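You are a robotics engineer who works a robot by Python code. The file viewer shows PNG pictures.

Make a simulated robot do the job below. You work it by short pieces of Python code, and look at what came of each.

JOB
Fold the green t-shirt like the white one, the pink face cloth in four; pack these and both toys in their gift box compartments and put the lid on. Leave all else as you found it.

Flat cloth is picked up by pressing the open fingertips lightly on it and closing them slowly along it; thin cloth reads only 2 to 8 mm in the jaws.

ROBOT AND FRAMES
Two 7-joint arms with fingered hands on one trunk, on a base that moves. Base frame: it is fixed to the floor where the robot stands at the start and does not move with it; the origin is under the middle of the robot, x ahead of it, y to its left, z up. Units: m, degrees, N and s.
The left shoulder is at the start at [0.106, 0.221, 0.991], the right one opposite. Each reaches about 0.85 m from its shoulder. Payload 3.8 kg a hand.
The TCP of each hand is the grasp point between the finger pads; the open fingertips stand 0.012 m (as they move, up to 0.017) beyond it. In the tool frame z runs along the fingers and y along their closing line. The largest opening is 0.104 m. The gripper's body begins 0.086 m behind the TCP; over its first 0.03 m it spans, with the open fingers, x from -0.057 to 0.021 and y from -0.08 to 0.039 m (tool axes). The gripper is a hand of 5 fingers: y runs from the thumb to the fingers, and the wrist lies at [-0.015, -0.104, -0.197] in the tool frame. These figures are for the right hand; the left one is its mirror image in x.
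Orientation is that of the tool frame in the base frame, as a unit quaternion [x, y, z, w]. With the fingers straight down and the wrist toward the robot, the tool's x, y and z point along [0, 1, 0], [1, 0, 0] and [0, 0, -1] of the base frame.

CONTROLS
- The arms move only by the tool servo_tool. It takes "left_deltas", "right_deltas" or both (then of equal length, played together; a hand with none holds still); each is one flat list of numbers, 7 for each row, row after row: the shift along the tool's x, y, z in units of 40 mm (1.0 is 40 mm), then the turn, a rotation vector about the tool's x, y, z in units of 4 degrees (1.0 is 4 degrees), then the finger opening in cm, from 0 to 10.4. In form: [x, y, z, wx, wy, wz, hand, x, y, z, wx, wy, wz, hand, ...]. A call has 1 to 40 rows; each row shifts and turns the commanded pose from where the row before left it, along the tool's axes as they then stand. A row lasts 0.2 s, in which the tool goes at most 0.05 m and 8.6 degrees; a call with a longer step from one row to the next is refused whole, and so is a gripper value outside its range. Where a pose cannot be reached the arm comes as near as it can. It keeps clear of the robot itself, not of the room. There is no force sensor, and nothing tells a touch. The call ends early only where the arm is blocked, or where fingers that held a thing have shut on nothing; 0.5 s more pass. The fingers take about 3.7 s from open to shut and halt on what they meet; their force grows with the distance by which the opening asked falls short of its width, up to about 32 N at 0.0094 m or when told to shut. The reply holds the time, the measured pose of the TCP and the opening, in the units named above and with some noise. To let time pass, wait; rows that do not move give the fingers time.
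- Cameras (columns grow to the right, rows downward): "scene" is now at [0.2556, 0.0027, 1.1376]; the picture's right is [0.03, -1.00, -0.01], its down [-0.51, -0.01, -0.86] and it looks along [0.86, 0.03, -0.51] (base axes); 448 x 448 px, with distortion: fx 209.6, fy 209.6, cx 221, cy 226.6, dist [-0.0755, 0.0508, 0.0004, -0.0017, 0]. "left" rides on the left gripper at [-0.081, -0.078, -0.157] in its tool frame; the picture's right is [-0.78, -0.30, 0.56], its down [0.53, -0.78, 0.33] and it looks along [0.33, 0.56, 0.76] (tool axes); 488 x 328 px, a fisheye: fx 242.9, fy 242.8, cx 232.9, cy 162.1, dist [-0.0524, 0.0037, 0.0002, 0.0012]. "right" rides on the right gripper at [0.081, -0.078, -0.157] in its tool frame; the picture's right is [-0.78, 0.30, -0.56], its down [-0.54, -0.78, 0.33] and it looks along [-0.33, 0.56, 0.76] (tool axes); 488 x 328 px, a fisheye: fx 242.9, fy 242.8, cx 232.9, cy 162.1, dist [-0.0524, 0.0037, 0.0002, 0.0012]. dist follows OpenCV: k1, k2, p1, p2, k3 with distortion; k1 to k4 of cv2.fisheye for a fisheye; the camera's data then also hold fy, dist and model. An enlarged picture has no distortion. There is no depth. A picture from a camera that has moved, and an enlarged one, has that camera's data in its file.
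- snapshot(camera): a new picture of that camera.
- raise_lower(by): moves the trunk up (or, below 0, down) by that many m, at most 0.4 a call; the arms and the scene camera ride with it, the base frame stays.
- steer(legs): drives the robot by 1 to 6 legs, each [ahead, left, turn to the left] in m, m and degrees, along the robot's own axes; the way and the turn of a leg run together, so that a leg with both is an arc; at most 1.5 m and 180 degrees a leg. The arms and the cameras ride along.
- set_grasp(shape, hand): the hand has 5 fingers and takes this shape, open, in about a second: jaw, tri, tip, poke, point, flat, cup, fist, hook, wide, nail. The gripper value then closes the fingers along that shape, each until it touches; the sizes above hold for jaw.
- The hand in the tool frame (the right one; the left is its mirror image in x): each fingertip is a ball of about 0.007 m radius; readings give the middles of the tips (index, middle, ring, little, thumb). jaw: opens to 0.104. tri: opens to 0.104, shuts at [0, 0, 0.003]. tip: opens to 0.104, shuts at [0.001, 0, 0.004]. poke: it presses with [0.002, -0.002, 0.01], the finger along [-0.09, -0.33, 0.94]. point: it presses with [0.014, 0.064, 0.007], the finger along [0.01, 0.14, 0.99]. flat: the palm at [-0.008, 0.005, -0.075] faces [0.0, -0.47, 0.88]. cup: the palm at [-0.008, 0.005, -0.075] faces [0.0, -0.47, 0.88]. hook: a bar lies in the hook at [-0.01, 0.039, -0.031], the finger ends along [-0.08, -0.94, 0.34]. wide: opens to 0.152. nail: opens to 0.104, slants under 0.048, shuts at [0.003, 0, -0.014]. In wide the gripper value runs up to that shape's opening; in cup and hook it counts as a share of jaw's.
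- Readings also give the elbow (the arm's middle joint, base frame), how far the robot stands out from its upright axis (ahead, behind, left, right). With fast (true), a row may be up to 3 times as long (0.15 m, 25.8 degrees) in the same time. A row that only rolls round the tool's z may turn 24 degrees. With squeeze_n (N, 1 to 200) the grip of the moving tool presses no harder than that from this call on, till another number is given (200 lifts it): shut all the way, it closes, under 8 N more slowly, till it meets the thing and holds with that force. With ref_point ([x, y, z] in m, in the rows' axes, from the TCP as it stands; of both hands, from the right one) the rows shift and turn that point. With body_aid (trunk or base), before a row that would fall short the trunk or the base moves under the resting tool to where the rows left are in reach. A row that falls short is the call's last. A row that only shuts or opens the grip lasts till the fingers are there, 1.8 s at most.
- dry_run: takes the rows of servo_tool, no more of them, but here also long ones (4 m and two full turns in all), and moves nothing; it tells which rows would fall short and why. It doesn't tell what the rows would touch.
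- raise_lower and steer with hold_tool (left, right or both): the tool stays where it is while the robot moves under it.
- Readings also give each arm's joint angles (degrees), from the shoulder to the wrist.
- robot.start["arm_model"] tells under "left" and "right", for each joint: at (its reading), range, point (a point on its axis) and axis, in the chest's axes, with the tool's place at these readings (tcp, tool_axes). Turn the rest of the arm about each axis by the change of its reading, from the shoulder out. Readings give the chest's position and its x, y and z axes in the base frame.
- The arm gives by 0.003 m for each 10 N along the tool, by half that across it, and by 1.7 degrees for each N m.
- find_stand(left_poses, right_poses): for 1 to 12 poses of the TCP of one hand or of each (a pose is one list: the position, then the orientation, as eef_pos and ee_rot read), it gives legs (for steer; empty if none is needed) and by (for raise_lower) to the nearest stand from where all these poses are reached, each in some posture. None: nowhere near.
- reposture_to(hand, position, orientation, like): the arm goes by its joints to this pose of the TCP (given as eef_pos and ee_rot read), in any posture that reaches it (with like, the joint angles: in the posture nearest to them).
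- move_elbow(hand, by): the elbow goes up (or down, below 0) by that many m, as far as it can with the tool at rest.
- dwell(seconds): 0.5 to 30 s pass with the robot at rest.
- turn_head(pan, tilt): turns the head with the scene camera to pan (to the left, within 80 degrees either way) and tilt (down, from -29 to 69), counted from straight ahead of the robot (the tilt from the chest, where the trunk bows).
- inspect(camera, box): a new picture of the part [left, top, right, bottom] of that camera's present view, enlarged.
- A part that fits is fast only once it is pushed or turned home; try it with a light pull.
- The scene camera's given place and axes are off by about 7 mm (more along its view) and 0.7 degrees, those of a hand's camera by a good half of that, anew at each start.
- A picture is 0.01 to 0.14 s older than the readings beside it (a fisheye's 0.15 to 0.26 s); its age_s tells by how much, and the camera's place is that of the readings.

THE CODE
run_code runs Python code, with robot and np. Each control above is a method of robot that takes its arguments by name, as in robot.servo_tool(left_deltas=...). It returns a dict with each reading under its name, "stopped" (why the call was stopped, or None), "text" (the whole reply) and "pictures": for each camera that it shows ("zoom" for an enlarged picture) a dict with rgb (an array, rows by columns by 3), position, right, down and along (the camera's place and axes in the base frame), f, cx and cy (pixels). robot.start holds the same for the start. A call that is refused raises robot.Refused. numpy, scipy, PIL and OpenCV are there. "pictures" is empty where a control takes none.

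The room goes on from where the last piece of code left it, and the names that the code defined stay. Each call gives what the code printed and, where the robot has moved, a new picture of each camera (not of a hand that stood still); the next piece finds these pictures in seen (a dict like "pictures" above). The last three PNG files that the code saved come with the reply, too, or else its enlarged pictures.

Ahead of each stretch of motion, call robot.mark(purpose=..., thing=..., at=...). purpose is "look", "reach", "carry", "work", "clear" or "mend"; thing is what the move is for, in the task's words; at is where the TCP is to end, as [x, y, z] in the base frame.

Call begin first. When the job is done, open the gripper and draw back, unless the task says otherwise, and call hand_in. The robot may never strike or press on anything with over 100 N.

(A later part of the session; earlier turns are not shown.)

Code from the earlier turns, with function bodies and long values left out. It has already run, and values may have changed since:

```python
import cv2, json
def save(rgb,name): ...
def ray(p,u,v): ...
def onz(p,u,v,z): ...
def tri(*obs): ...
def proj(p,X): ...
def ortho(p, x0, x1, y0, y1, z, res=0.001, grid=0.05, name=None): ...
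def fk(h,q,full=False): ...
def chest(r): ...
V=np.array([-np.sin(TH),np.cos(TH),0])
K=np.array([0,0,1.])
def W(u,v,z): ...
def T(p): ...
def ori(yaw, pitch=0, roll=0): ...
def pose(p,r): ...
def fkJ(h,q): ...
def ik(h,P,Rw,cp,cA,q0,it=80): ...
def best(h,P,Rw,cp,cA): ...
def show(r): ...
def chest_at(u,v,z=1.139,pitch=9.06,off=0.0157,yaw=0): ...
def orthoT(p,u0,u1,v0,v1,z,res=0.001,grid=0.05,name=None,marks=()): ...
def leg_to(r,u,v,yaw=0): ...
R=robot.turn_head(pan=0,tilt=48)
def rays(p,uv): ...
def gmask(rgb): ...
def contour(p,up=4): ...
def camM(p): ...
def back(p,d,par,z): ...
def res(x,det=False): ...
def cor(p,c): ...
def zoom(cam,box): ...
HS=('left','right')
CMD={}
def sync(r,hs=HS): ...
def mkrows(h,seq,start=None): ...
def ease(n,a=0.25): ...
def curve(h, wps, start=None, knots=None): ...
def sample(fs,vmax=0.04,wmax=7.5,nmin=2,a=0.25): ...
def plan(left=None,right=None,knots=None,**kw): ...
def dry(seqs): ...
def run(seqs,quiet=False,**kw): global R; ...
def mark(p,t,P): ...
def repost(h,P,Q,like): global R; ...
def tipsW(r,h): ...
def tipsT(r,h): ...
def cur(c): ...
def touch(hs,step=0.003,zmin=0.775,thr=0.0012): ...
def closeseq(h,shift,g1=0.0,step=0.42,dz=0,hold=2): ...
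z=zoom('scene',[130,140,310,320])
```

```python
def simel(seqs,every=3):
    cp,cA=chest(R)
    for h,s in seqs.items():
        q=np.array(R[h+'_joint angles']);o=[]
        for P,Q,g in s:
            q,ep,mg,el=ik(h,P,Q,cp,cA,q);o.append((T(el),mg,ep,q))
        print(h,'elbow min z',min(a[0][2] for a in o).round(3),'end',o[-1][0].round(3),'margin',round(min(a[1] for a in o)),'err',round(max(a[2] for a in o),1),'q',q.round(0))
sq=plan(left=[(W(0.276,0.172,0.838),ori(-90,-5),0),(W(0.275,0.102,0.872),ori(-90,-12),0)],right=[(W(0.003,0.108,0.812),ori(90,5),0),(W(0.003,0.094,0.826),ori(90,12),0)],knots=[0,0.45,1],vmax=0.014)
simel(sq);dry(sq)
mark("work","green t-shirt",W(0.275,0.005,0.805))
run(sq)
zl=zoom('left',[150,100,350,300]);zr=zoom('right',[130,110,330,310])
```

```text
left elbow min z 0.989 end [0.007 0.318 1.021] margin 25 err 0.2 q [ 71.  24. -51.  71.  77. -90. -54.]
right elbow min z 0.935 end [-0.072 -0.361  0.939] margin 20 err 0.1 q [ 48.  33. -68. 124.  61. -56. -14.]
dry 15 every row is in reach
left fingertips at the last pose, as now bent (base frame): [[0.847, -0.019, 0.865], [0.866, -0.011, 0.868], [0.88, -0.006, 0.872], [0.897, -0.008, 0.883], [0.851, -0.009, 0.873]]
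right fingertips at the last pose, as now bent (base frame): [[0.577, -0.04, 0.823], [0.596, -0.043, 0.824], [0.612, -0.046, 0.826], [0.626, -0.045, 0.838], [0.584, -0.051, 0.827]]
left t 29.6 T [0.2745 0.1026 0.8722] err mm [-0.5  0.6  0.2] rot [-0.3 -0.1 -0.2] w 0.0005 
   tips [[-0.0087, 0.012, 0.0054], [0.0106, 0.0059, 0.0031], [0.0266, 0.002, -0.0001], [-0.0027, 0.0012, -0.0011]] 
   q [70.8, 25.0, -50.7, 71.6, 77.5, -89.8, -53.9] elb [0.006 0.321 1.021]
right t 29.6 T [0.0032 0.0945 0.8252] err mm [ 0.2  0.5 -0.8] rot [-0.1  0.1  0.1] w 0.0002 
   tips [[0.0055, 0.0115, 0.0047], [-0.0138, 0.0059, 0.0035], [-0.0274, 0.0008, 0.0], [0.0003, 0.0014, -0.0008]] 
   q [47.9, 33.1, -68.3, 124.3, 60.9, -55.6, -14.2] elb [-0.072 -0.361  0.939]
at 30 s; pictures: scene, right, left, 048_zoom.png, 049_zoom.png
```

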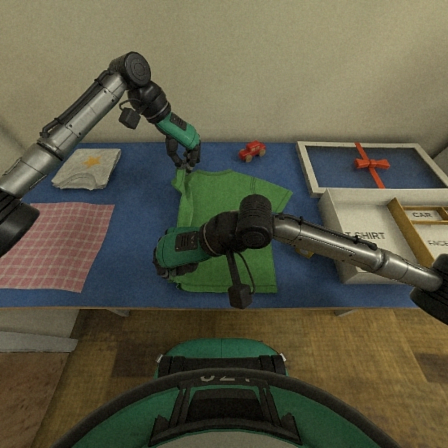

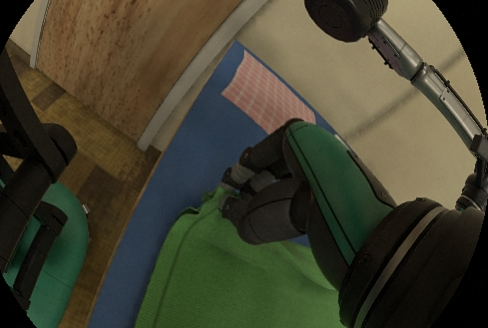

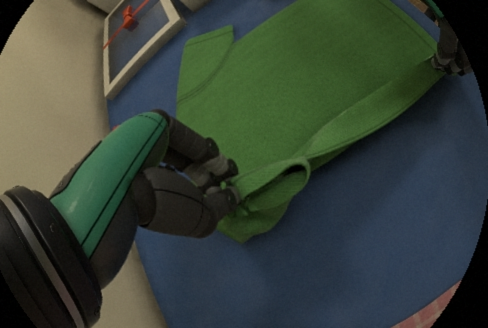

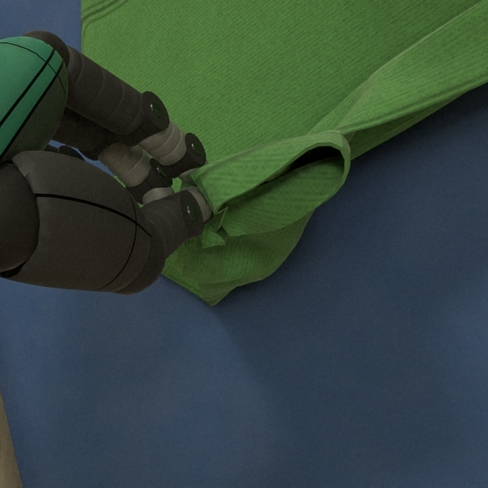

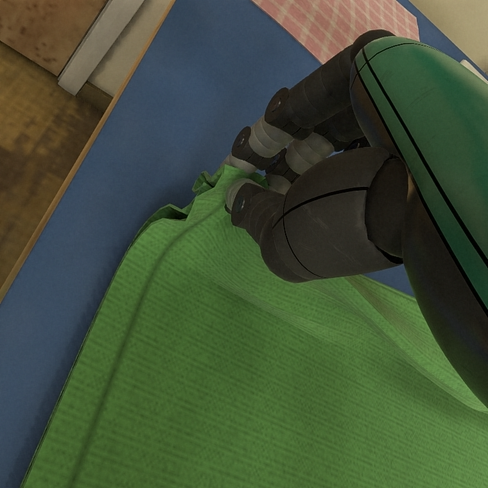

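```python
def top(name='o1.png',box=[130,140,310,320],rng=(-0.08,0.46,-0.28,0.3),z=0.783,res=0.0007,grid=0.05):
    zz=zoom('scene',box);orthoT(zz,*rng,z,name=name,res=res,grid=grid,marks=[T(R[h+'_eef_pos']) for h in HS]);return zz
top()
zl=zoom('left',[160,0,480,320])
orthoT(zl,-0.08,0.46,-0.28,0.3,0.783,name='o2.png',res=0.0007);
```

```text
at 33 s; pictures: o1.png, o2.png
```

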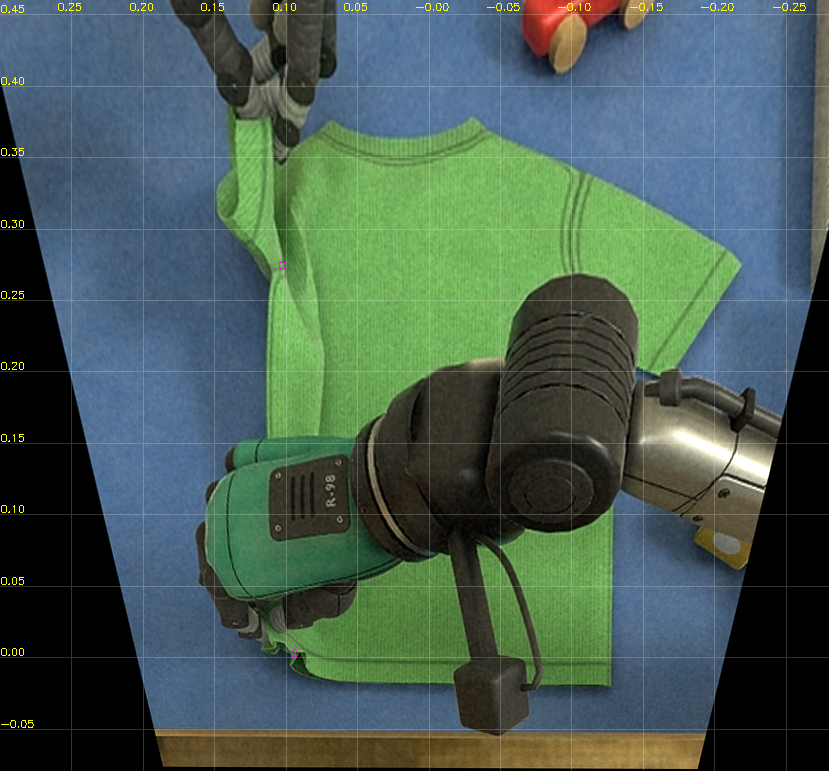

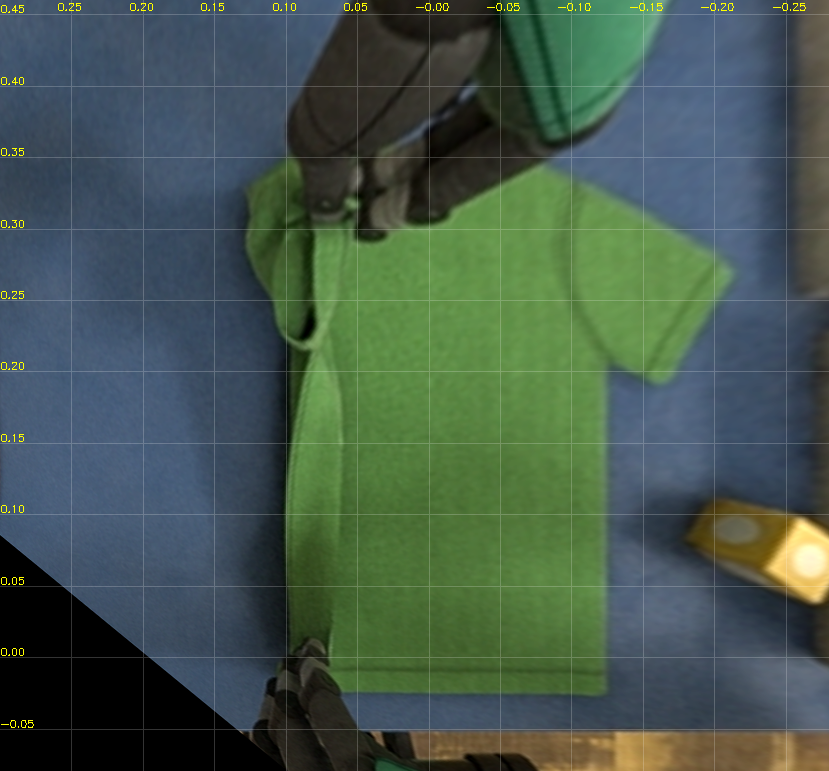

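```python
sq=plan(left=[(W(0.274,0.040,0.850),ori(-90,-20),0),(W(0.273,0.004,0.812),ori(-90,-25),0)],right=[(W(0.002,0.070,0.820),ori(90,21),0),(W(0.001,0.056,0.808),ori(90,27),0)],knots=[0,0.55,1],vmax=0.014)
simel(sq);dry(sq)
run(sq)
top();zl=zoom('left',[150,20,450,320]);zr=zoom('right',[110,110,330,328]);save(zl['rgb'],'o2.png');save(zr['rgb'],'o3.png')
```

```text
left elbow min z 1.022 end [0.029 0.219 1.026] margin 25 err 0.2 q [ 75.   5. -63.  55.  65. -86. -47.]
right elbow min z 0.939 end [-0.13  -0.422  0.949] margin 18 err 0.1 q [ 37.  48. -65. 125.  82. -35. -42.]
dry 12 every row is in reach
left fingertips at the last pose, as now bent (base frame): [[0.858, -0.114, 0.803], [0.876, -0.107, 0.807], [0.891, -0.103, 0.812], [0.908, -0.107, 0.822], [0.862, -0.107, 0.813]]
right fingertips at the last pose, as now bent (base frame): [[0.58, -0.078, 0.808], [0.6, -0.081, 0.808], [0.615, -0.085, 0.808], [0.63, -0.087, 0.82], [0.588, -0.089, 0.809]]
left t 38.9 T [0.274  0.0047 0.8118] err mm [ 1.   0.7 -0.2] rot [-0.1  0.1 -0.1] w 0.0005 
   tips [[-0.0087, 0.012, 0.0054], [0.0106, 0.0059, 0.0031], [0.0266, 0.002, -0.0001], [-0.0027, 0.0012, -0.0011]] 
   q [74.5, 5.4, -62.3, 55.4, 64.6, -86.5, -47.5] elb [0.03  0.22  1.024]
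right t 38.9 T [0.0007 0.0557 0.8075] err mm [-0.3 -0.3 -0.5] rot [ 0.2 -0.2  0. ] w 0.0 
   tips [[0.0055, 0.0115, 0.0047], [-0.0138, 0.0059, 0.0035], [-0.0274, 0.0008, 0.0], [0.0003, 0.0014, -0.0008]] 
   q [38.4, 48.0, -65.8, 125.3, 81.6, -34.4, -41.1] elb [-0.127 -0.423  0.952]
at 40 s; pictures: scene, right, left, o1.png, o2.png, o3.png
```

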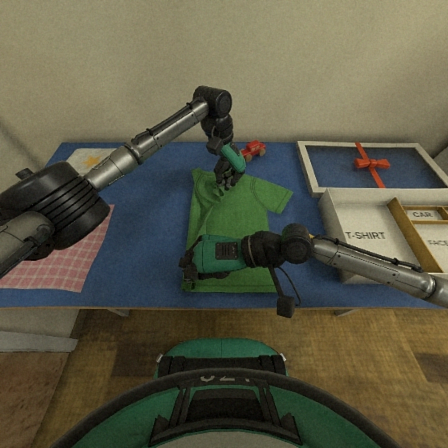

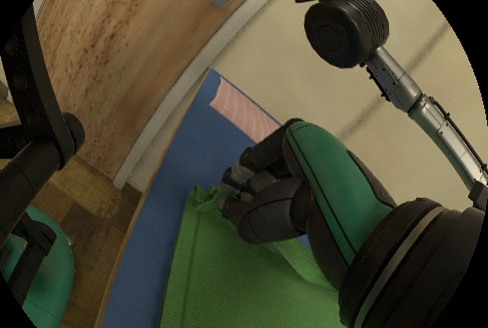

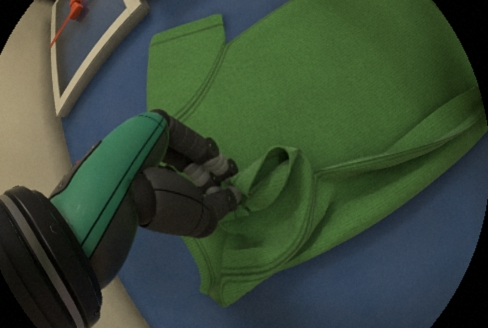

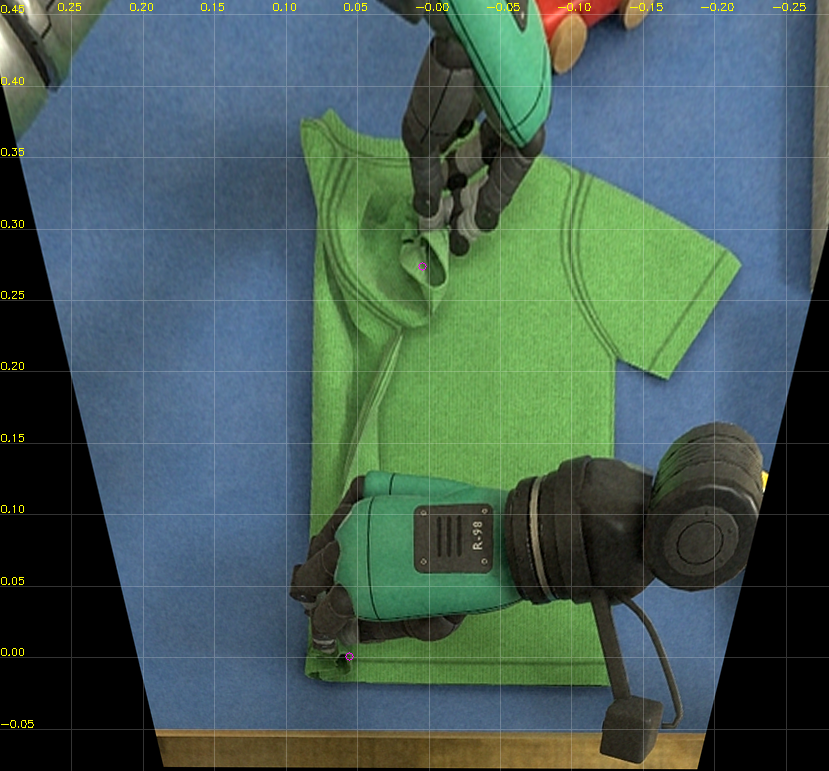

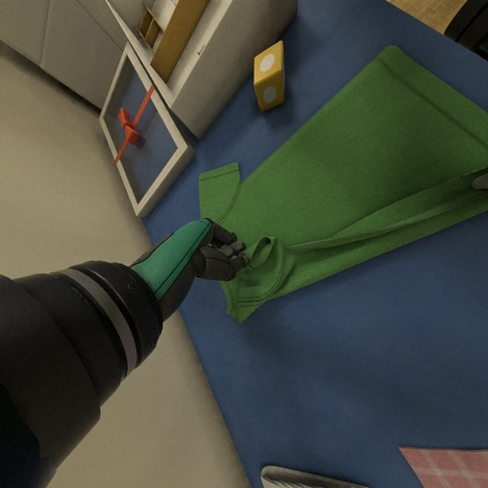

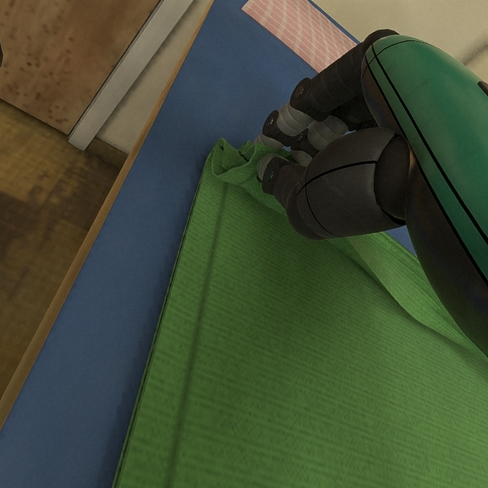

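```python
mark("work","green t-shirt",W(0.274,0.040,0.812))
run(plan(left=[(W(0.274,0.042,0.812),ori(-90,-25),0)],right=[(W(0.001,0.081,0.807),ori(90,27),0)],vmax=0.008),quiet=True)
top(name='o1.png')
mark("clear","green t-shirt",W(0.274,0.0,0.86))
run(plan(left=[(W(0.274,0.040,0.814),ori(-90,-25),2.4),(W(0.274,0.022,0.824),ori(-90,-25),3.4),(W(0.274,-0.01,0.86),ori(-90,-20),3.4)],
         right=[(W(0.001,0.079,0.809),ori(90,27),2.4),(W(0.001,0.055,0.815),ori(90,27),3.4),(W(0.001,0.01,0.86),ori(90,20),3.4)],knots=[0,0.25,0.6,1],nmin=16,a=0.15))
top(name='o2.png');zl=zoom('left',[150,20,450,320]);save(zl['rgb'],'o3.png')
```

```text
left t 46.2 T [ 0.2752 -0.0098  0.8594] err mm [ 1.2  0.2 -0.6] rot [ 0.2  0.2 -0. ] w 0.0318 
   tips [[-0.0049, 0.0242, 0.0038], [0.0109, 0.025, 0.0045], [0.0266, 0.0239, -0.0008], [-0.0001, -0.0252, 0.003]] 
   q [77.3, 6.2, -59.7, 58.1, 68.7, -88.4, -46.1] elb [0.034 0.224 1.04 ]
right t 46.2 T [0.001  0.0104 0.8594] err mm [-0.   0.4 -0.6] rot [0.  0.1 0. ] w 0.033 
   tips [[0.0057, 0.0249, 0.0037], [-0.0113, 0.0238, 0.0043], [-0.0282, 0.025, 0.0008], [0.0002, -0.0248, 0.0033]] 
   q [44.2, 56.2, -60.4, 134.6, 83.0, -43.7, -31.1] elb [-0.126 -0.452  0.992]
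at 46 s; pictures: scene, right, left, o1.png, o2.png, o3.png
```

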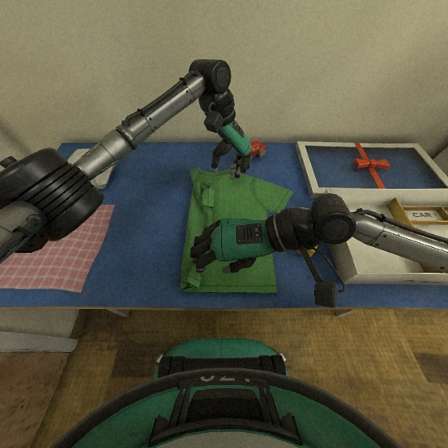

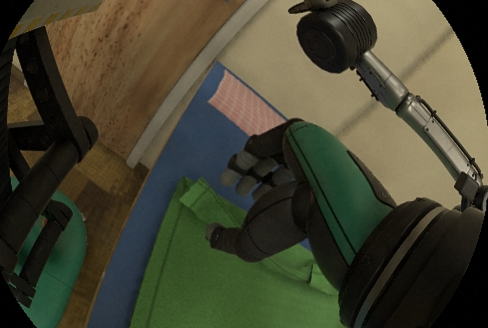

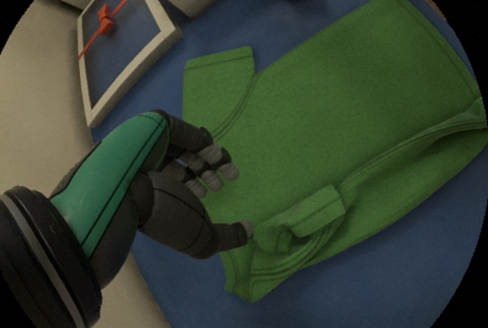

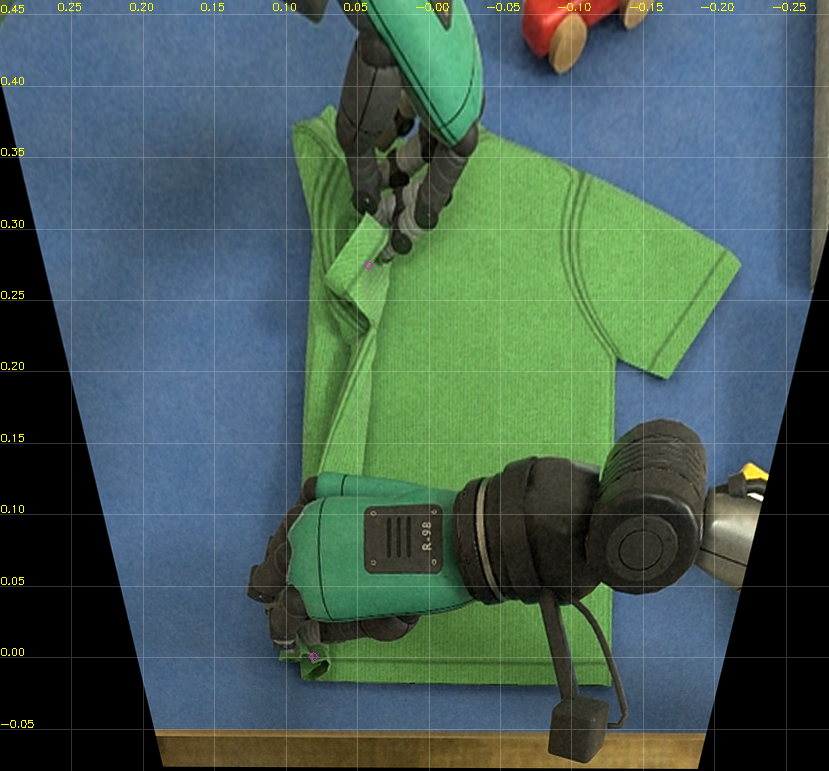

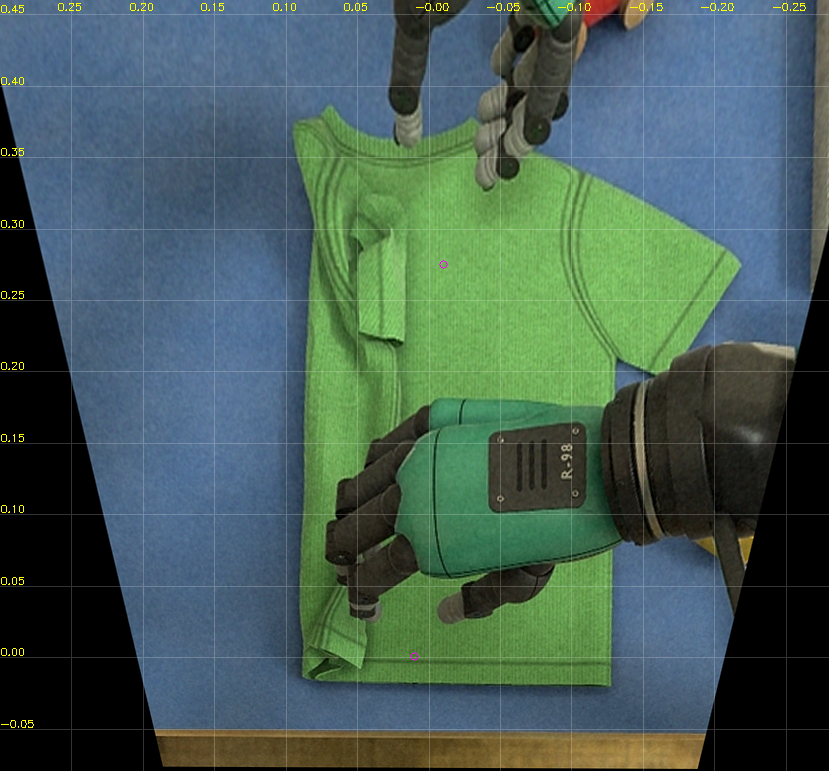

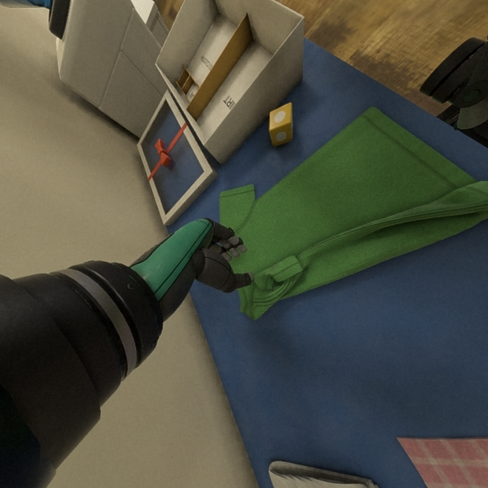

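```python
zr=zoom('right',[160,160,330,328]);zl=zoom('left',[210,160,370,320]);zs=zoom('scene',[175,160,245,230]);
save(cv2.resize(np.clip(zr['rgb']*1.5,0,255).astype(np.uint8),None,fx=1.5,fy=1.5,interpolation=cv2.INTER_CUBIC),'o1.png')
save(cv2.resize(np.clip(zl['rgb']*1.7,0,255).astype(np.uint8),None,fx=1.5,fy=1.5,interpolation=cv2.INTER_CUBIC),'o2.png')
zs2=zoom('scene',[170,235,240,305])
save(np.hstack([zs['rgb'],zs2['rgb']]),'o3.png')
```

```text
at 46 s; pictures: o1.png, o2.png, o3.png
```

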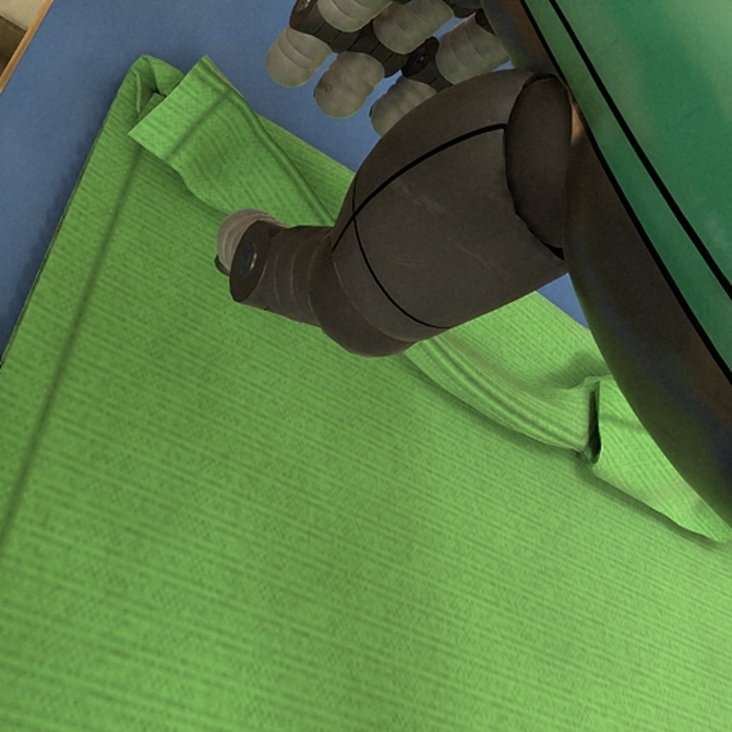

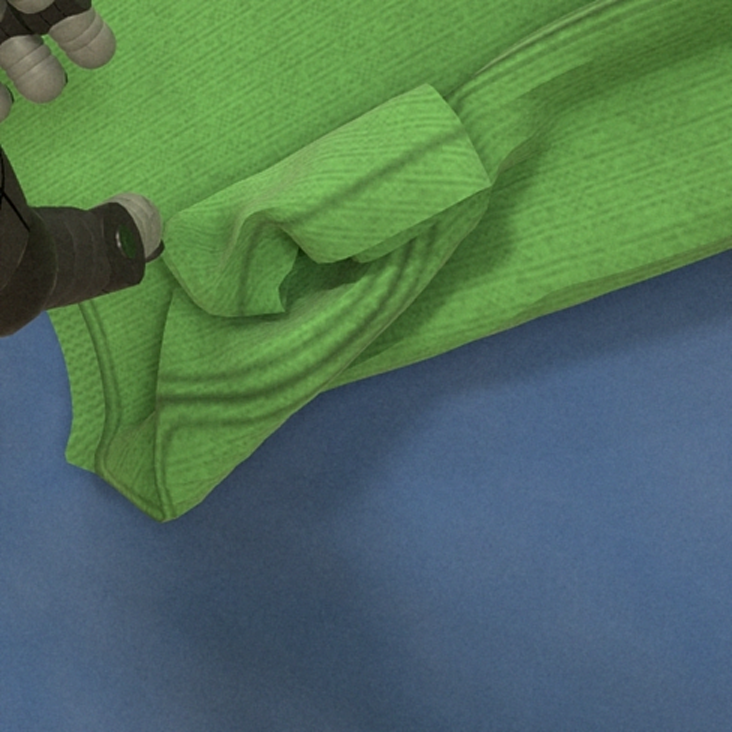

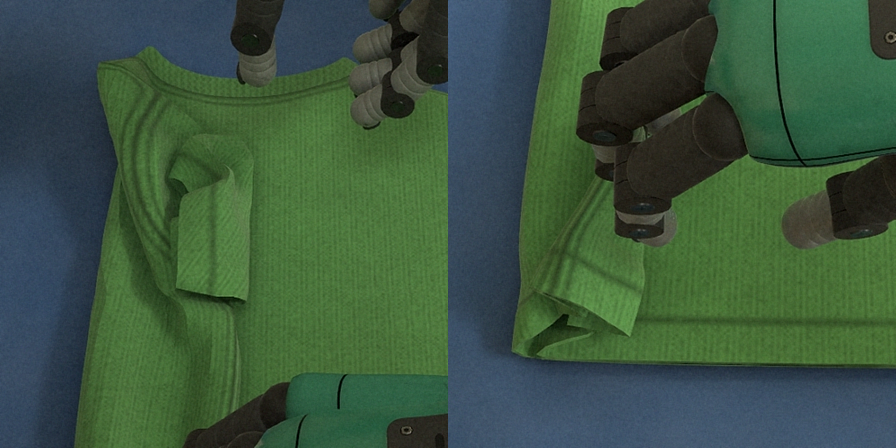

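```python
def triT(*obs):
    x,e=tri(*obs);return T(x).round(4),e
print('hem corner',triT((zr,207/1.5,57/1.5),(zs2,87,290)))
print('hem apex',triT((zr,129/1.5,134/1.5),(zs2,184,336)))
print('hem fold',triT((zr,143/1.5,57/1.5),(zs2,65,352)))
print('cuff low',triT((zl,490/1.5,186/1.5),(zs,177,290),(zr,598/1.5,378/1.5)))
print('cuff apex',triT((zl,432/1.5,85/1.5),(zs,247,303),(zr,597/1.5,462/1.5)))
print('cuff tip',triT((zl,283/1.5,313/1.5),(zs,172,178)))
print('cuff bump',triT((zl,268/1.5,215/1.5),(zs,232,168)))
print('shoulder fold',triT((zl,168/1.5,521/1.5),(zs,98,63)))
print('collar',triT((zl,66/1.5,460/1.5),(zs,151,46)))
```

```text
hem corner (array([-0.0059,  0.076 ,  0.8177]), [0.0024, 0.0024])
hem apex (array([-0.0165,  0.0449,  0.8003]), [0.0029, 0.0029])
hem fold (array([-0.0194,  0.0857,  0.7933]), [0.0026, 0.0026])
cuff low (array([0.2059, 0.0486, 0.806 ]), [0.001, 0.0034, 0.003])
cuff apex (array([0.2049, 0.0191, 0.7981]), [0.0019, 0.0033, 0.0018])
cuff tip (array([0.2716, 0.0529, 0.8076]), [0.0024, 0.0024])
cuff bump (array([0.2538, 0.0255, 0.8318]), [0.003, 0.003])
shoulder fold (array([0.3222, 0.0854, 0.8287]), [0.0004, 0.0004])
collar (array([0.3607, 0.0662, 0.8055]), [0.0013, 0.0013])
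at 46 s; pictures: none, as the robot has not moved
```

```python
mark("mend","green t-shirt",W(0.229,0.038,0.808))
sq=plan(left=[(W(0.235,0.034,0.85),ori(-90,-4),5.2),(W(0.229,0.038,0.808),ori(-90,0),5.2)],right=[(W(0.0,0.060,0.85),ori(90,4),5.0),(W(0.0,0.066,0.817),ori(90,0),5.0)],knots=[0,0.6,1],vmax=0.012)
simel(sq);run(sq)
def near(k=1.4,bl=[170,120,330,280],br=[150,120,310,280],hs=HS,name='o1.png'):
    o={h:zoom(h,b) for h,b in(('left',bl),('right',br)) if h in hs}
    save(np.clip(np.hstack([z['rgb'] for z in o.values()])*k,0,255),name);return o
zz=near()
```

```text
left elbow min z 0.967 end [-0.027  0.325  0.967] margin 27 err 0.1 q [ 57.  26. -49.  81.  79. -77. -53.]
right elbow min z 0.959 end [-0.049 -0.357  0.959] margin 9 err 0.2 q [ 55.  32. -73. 125.  60. -66.  -8.]
left t 49.4 T [0.2298 0.0389 0.8074] err mm [ 0.8  0.9 -0.6] rot [0.3 0.1 0.1] w 0.0502 
   tips [[-0.0061, 0.0323, 0.0039], [0.0114, 0.0339, 0.004], [0.0265, 0.033, 0.0004], [0.0002, -0.0338, 0.0028]] 
   q [57.8, 26.0, -49.9, 81.0, 79.4, -76.7, -52.8] elb [-0.026  0.326  0.969]
right t 49.4 T [0.0004 0.0659 0.8162] err mm [ 0.4 -0.1 -0.8] rot [-0.4  0.2 -0.1] w 0.049 
   tips [[0.0061, 0.0317, 0.0044], [-0.0114, 0.0322, 0.0043], [-0.0276, 0.0336, 0.0004], [-0.0007, -0.0318, 0.0035]] 
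   q [54.7, 32.5, -72.5, 124.9, 59.9, -65.8, -8.1] elb [-0.05  -0.357  0.958]
at 49 s; pictures: scene, right, left, o1.png
```

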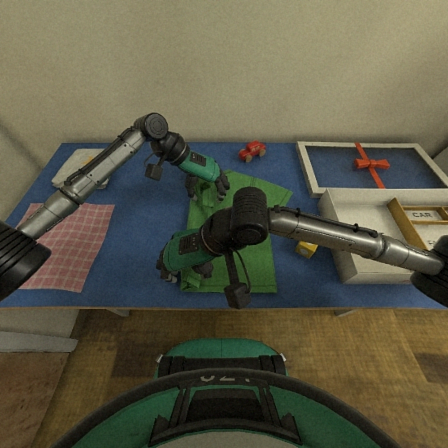

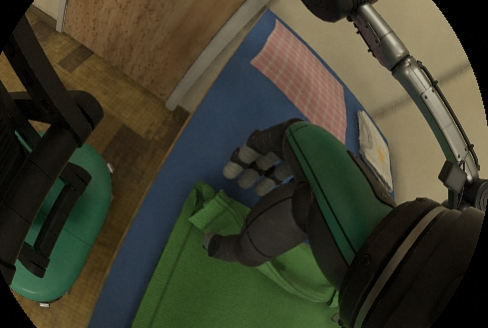

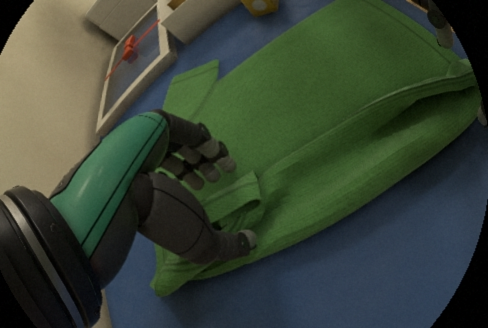

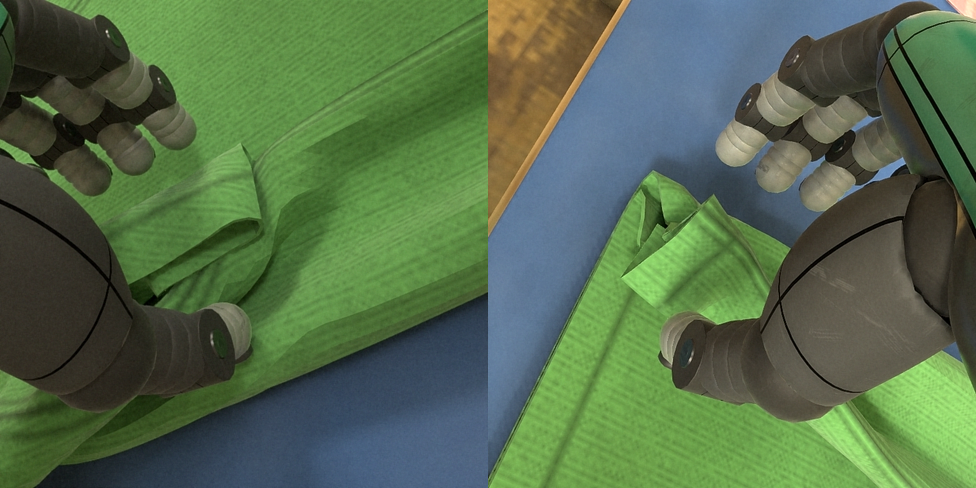

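```python
print('hem corner',triT((zr,207/1.5,57/1.5),(zz['right'],226,195)))
print('hem apex',triT((zr,129/1.5,134/1.5),(zz['right'],134,274)))
print('hem fold',triT((zr,143/1.5,57/1.5),(zz['right'],165,171)))
print('cuff low',triT((zl,490/1.5,186/1.5),(zz['left'],261,218)))
print('cuff apex',triT((zl,432/1.5,85/1.5),(zz['left'],242,144)))
print(tipsT(R,'left'),tipsT(R,'right'))
```

```text
hem corner (array([-0.0071,  0.0796,  0.8139]), [0.0002, 0.0002])
hem apex (array([-0.018 ,  0.0497,  0.7941]), [0.0003, 0.0003])
hem fold (array([-0.0214,  0.0883,  0.7901]), [0.0004, 0.0004])
cuff low (array([0.2062, 0.0495, 0.8049]), [0.0002, 0.0002])
cuff apex (array([0.2049, 0.0212, 0.7968]), [0.0003, 0.0003])
[[0.2236 0.0066 0.8033]
 [0.2411 0.0049 0.8032]
 [0.2562 0.0058 0.8069]
 [0.2722 0.0029 0.8192]
 [0.2301 0.0727 0.8048]] [[-0.0057  0.0976  0.812 ]
 [ 0.0118  0.0982  0.8121]
 [ 0.028   0.0996  0.8159]
 [ 0.0434  0.0998  0.8285]
 [ 0.0012  0.0341  0.8125]]
at 49 s; pictures: none, as the robot has not moved
```

```python
run(plan(left=[(W(0.229,0.036,0.802),ori(-90),4.4),(W(0.229,0.028,0.804),ori(-90),2.4),(W(0.229,0.022,0.813),ori(-90),0.4),(W(0.229,0.022,0.814),ori(-90),0)],
         right=[(W(0.0,0.063,0.809),ori(90),4.2),(W(0.0,0.054,0.810),ori(90),2.3),(W(0.0,0.044,0.817),ori(90),0.4),(W(0.0,0.044,0.818),ori(90),0)],knots=[0,0.2,0.55,0.9,1],nmin=14,a=0.02))
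zz=near()
```

```text
left t 52.8 T [0.2292 0.0225 0.8134] err mm [ 0.2  0.5 -0.6] rot [-0.1 -0.   0.1] w 0.0037 
   tips [[-0.0068, 0.0081, 0.0037], [0.0108, 0.0138, 0.0051], [0.0284, 0.0054, 0.0016], [0.0048, 0.0038, -0.0035]] 
   q [58.4, 24.2, -50.2, 80.8, 78.7, -76.6, -51.3] elb [-0.022  0.318  0.969]
right t 52.8 T [0.0003 0.0441 0.817 ] err mm [ 0.3  0.1 -1. ] rot [-0.4  0.2 -0.1] w 0.004 
   tips [[0.0059, 0.0086, 0.0042], [-0.0112, 0.0078, 0.0023], [-0.0282, 0.0045, -0.0001], [0.0015, -0.0003, -0.0011]] 
   q [54.0, 37.1, -71.3, 127.5, 61.9, -65.0, -10.1] elb [-0.061 -0.377  0.964]
at 53 s; pictures: scene, right, left, o1.png
```

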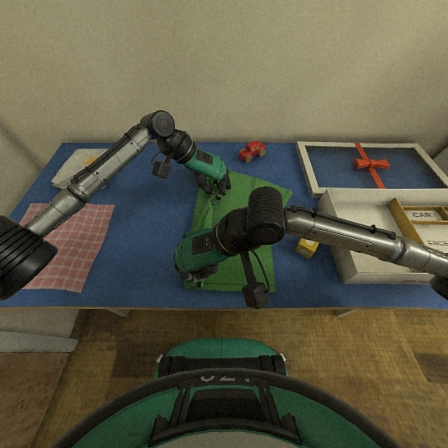

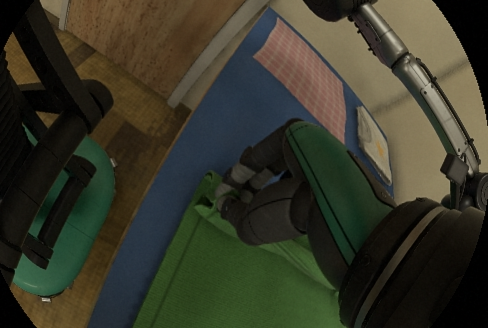

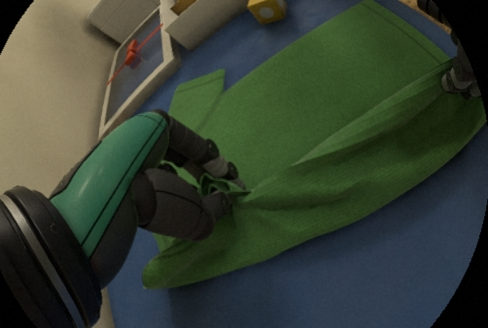

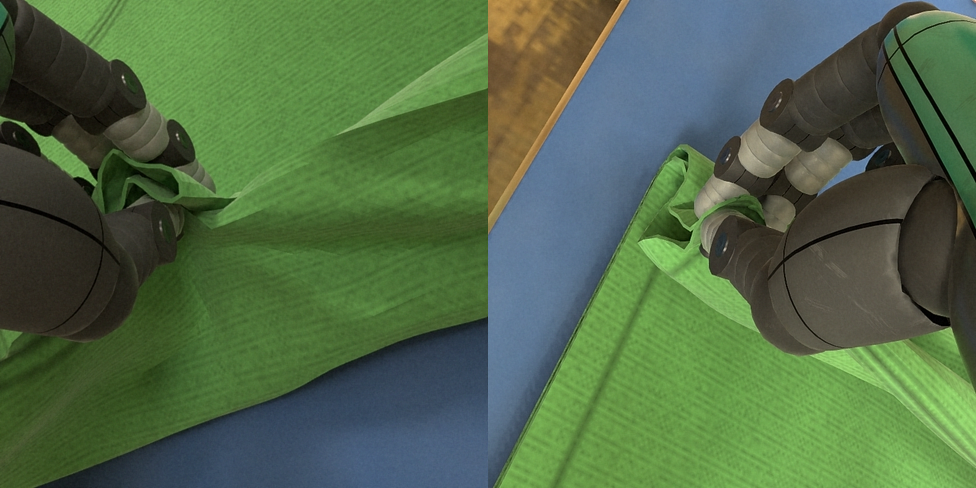

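```python
run(plan(left=[(W(0.232,0.050,0.850),ori(-90),0)],right=[(W(-0.002,0.068,0.842),ori(90),0)],vmax=0.01))
zz=near(bl=[120,80,380,328],br=[110,110,330,328]);top('o2.png');
```

```text
left t 57.5 T [0.2322 0.0502 0.8495] err mm [ 0.2  0.2 -0.5] rot [-0.2 -0.   0.1] w 0.0013 
   tips [[-0.0077, 0.0074, 0.0045], [0.0122, 0.0139, 0.0058], [0.028, 0.0025, -0.0002], [0.0037, 0.0037, -0.0022]] 
   q [60.4, 27.7, -47.2, 83.8, 81.7, -81.0, -50.5] elb [-0.021  0.335  0.98 ]
right t 57.5 T [-0.0019  0.0682  0.8412] err mm [ 0.1  0.2 -0.8] rot [-0.2  0.2 -0.1] w 0.0014 
   tips [[0.0078, 0.0092, 0.0043], [-0.0096, 0.0075, 0.0029], [-0.0278, 0.0015, 0.0], [0.0023, -0.0002, 0.0002]] 
   q [58.0, 31.9, -71.6, 127.0, 62.2, -68.2, -5.2] elb [-0.039 -0.354  0.967]
at 58 s; pictures: scene, right, left, o1.png, o2.png
```

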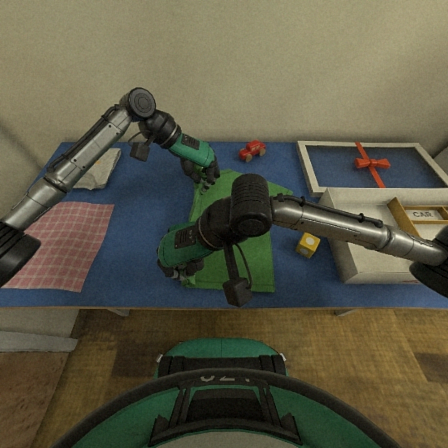

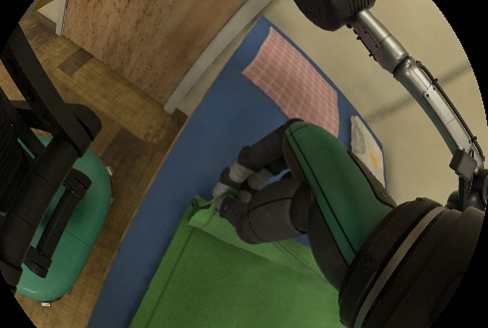

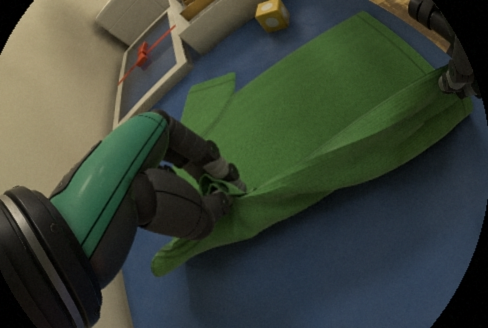

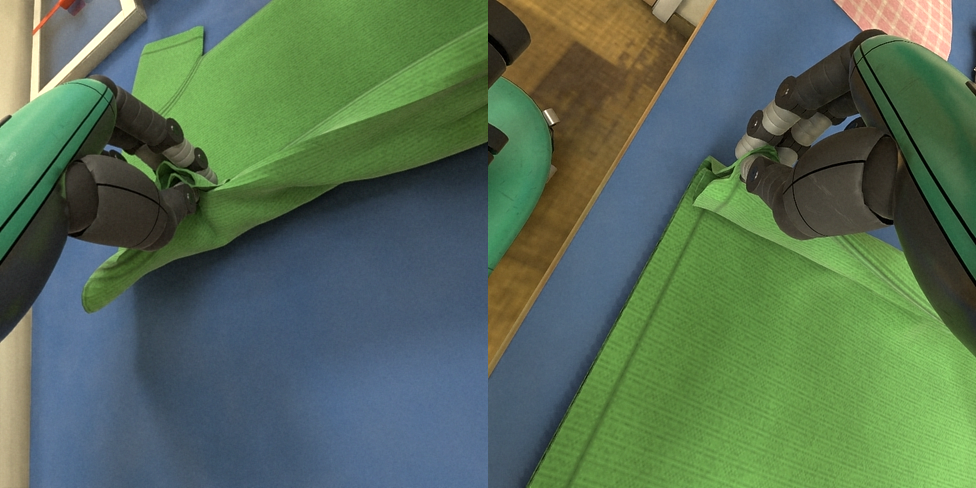

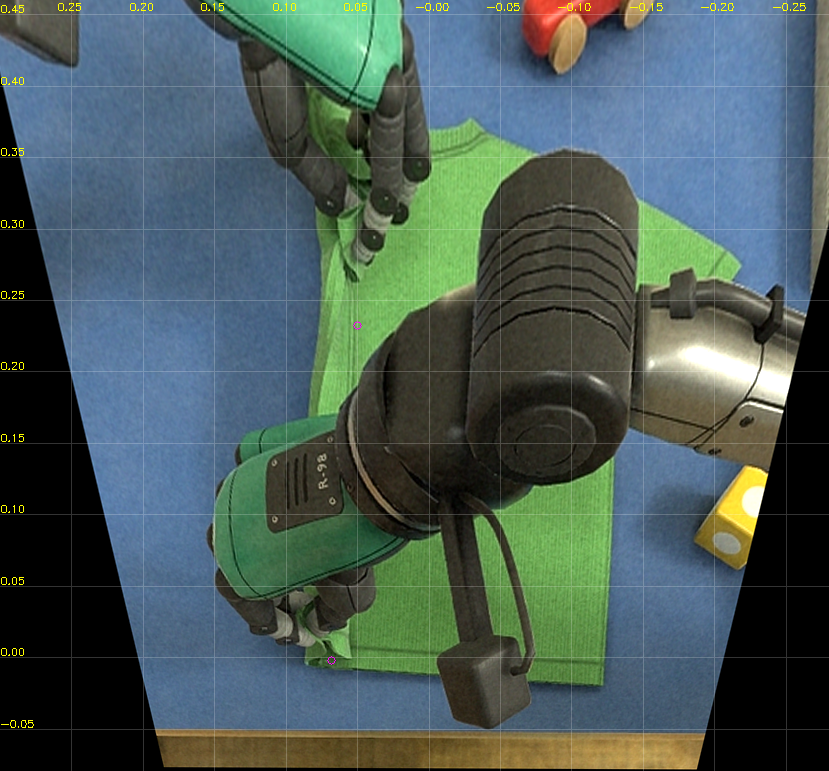

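```python
zz=near(bl=[180,150,270,240],br=[175,165,265,255],k=1.6)
z1=zoom('left',[410,50,488,128]);z2=zoom('scene',[165,240,225,300]);z3=zoom('scene',[175,155,235,215])
save(np.clip(z1['rgb']*1.8,0,255),'o2.png');save(np.clip(np.hstack([z2['rgb'],z3['rgb']])*1.4,0,255),'o3.png')
```

```text
at 62 s; pictures: o1.png, o2.png, o3.png
```

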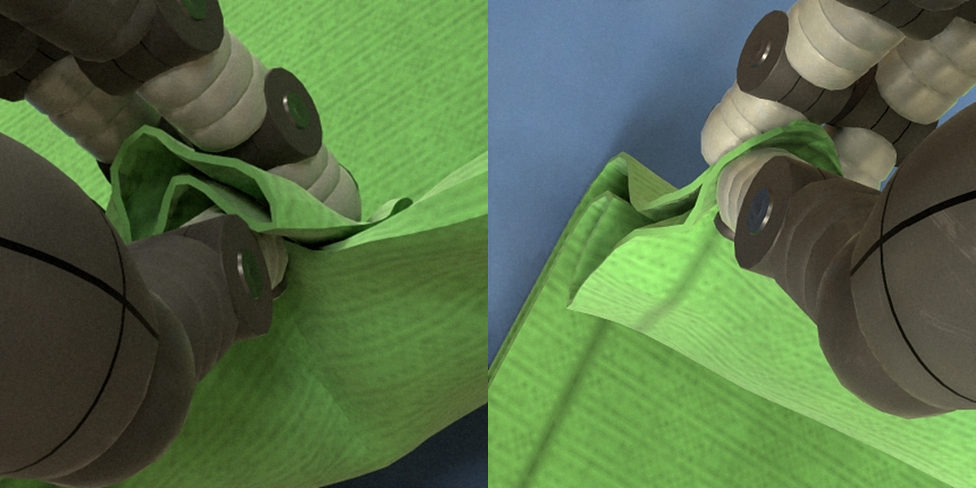

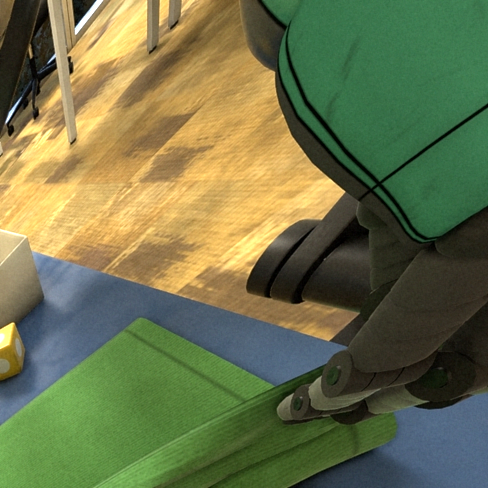

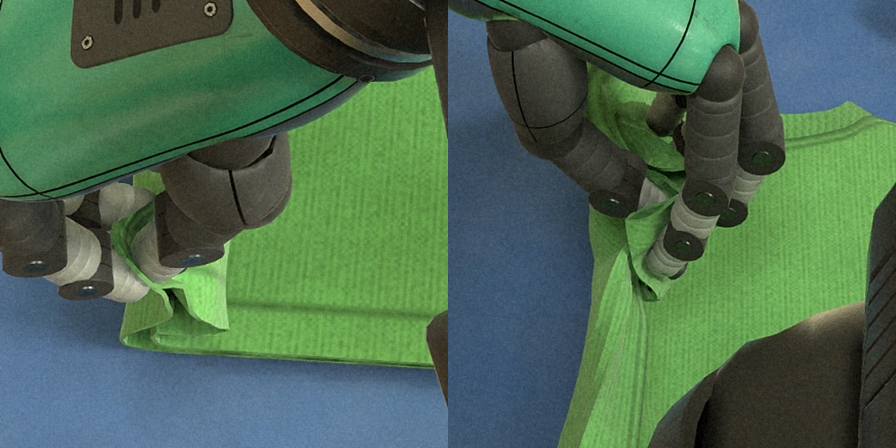

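```python
mark("mend","green t-shirt",W(0.232,0.127,0.806))
run(plan(left=[(W(0.233,0.092,0.838),ori(-90),0),(W(0.233,0.127,0.806),ori(-90),0)],right=[(W(-0.004,0.110,0.838),ori(90),0),(W(-0.005,0.142,0.815),ori(90),0)],knots=[0,0.5,1],vmax=0.012))
zz=near(bl=[130,110,330,310],br=[130,110,330,310]);top('o2.png');
```

```text
left t 64.3 T [0.2333 0.1278 0.8052] err mm [ 0.3  0.8 -0.8] rot [0.2 0.  0.1] w 0.0011 
   tips [[-0.0077, 0.0074, 0.0045], [0.0122, 0.0139, 0.0058], [0.028, 0.0025, -0.0002], [0.0035, 0.0036, -0.0034]] 
   q [54.6, 35.0, -43.9, 81.6, 84.7, -80.4, -61.5] elb [-0.05   0.369  0.972]
right t 64.3 T [-0.0045  0.1419  0.8141] err mm [ 0.5 -0.1 -0.9] rot [-0.2  0.1 -0.2] w 0.0014 
   tips [[0.0078, 0.0092, 0.0043], [-0.0096, 0.0075, 0.0029], [-0.0278, 0.0015, 0.0], [0.0023, -0.0002, 0.0002]] 
   q [57.7, 17.6, -76.9, 115.1, 54.7, -67.1, -2.2] elb [-0.023 -0.284  0.948]
at 65 s; pictures: scene, right, left, o1.png, o2.png
```

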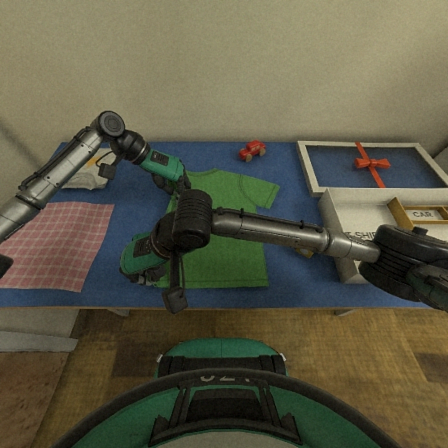

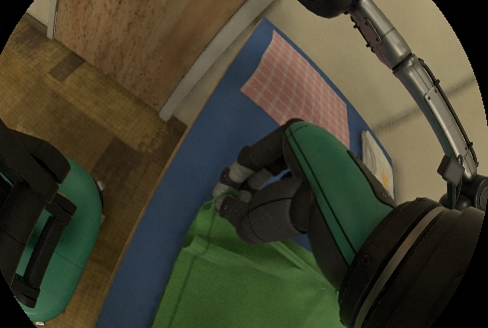

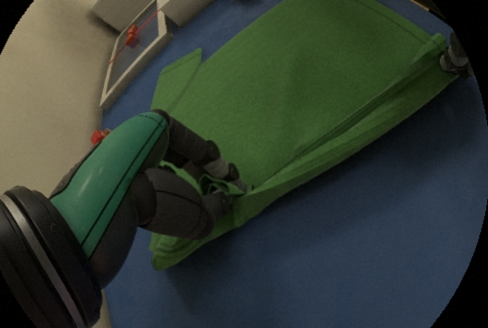

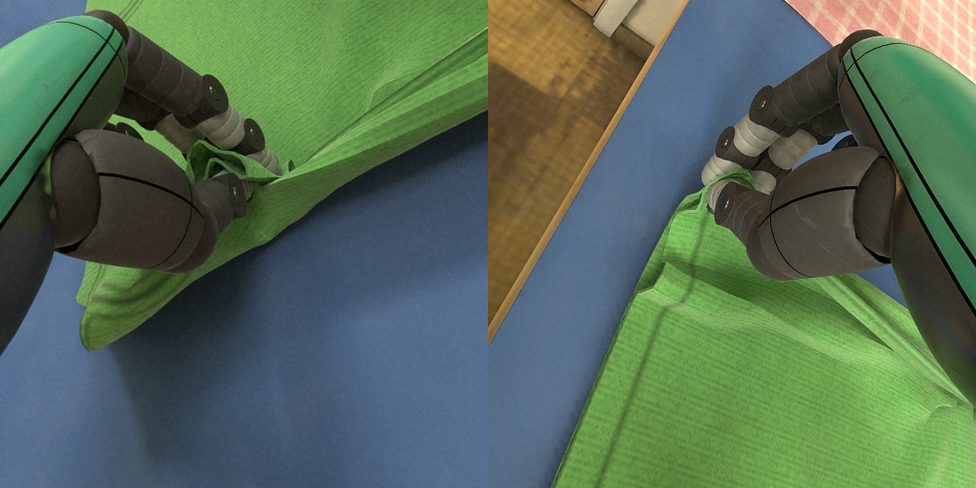

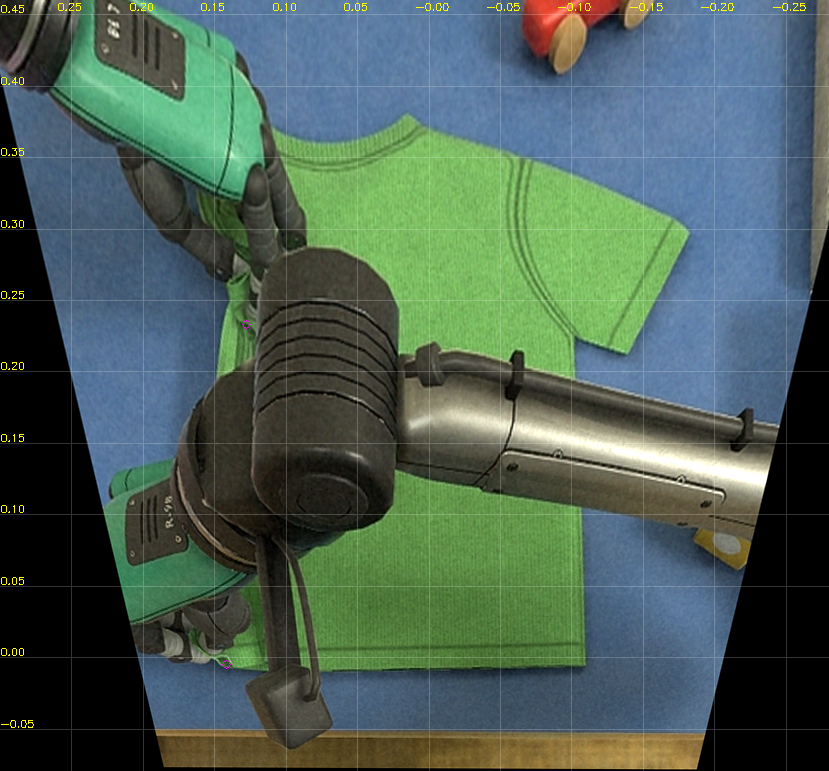

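```python
run(plan(left=[(W(0.233,0.127,0.808),ori(-90),1.4),(W(0.233,0.127,0.820),ori(-90),2.6)],knots=[0,0.45,1],nmin=7,a=0.05))
zz=near(bl=[160,130,290,260],hs=['left'],k=1.7);z3=zoom('scene',[150,150,220,220]);save(np.clip(z3['rgb']*1.4,0,255),'o2.png')
```

```text
left t 70.2 T [0.2336 0.1277 0.8194] err mm [ 0.6  0.7 -0.6] rot [0.2 0.  0.1] w 0.0251 
   tips [[-0.0062, 0.0198, 0.0044], [0.0106, 0.0195, 0.0049], [0.0266, 0.0206, 0.0], [0.0004, -0.0208, 0.0032]] 
   q [55.6, 35.3, -43.5, 82.6, 85.1, -81.6, -60.2] elb [-0.047  0.371  0.976]
at 70 s; pictures: scene, left, o1.png, o2.png
```

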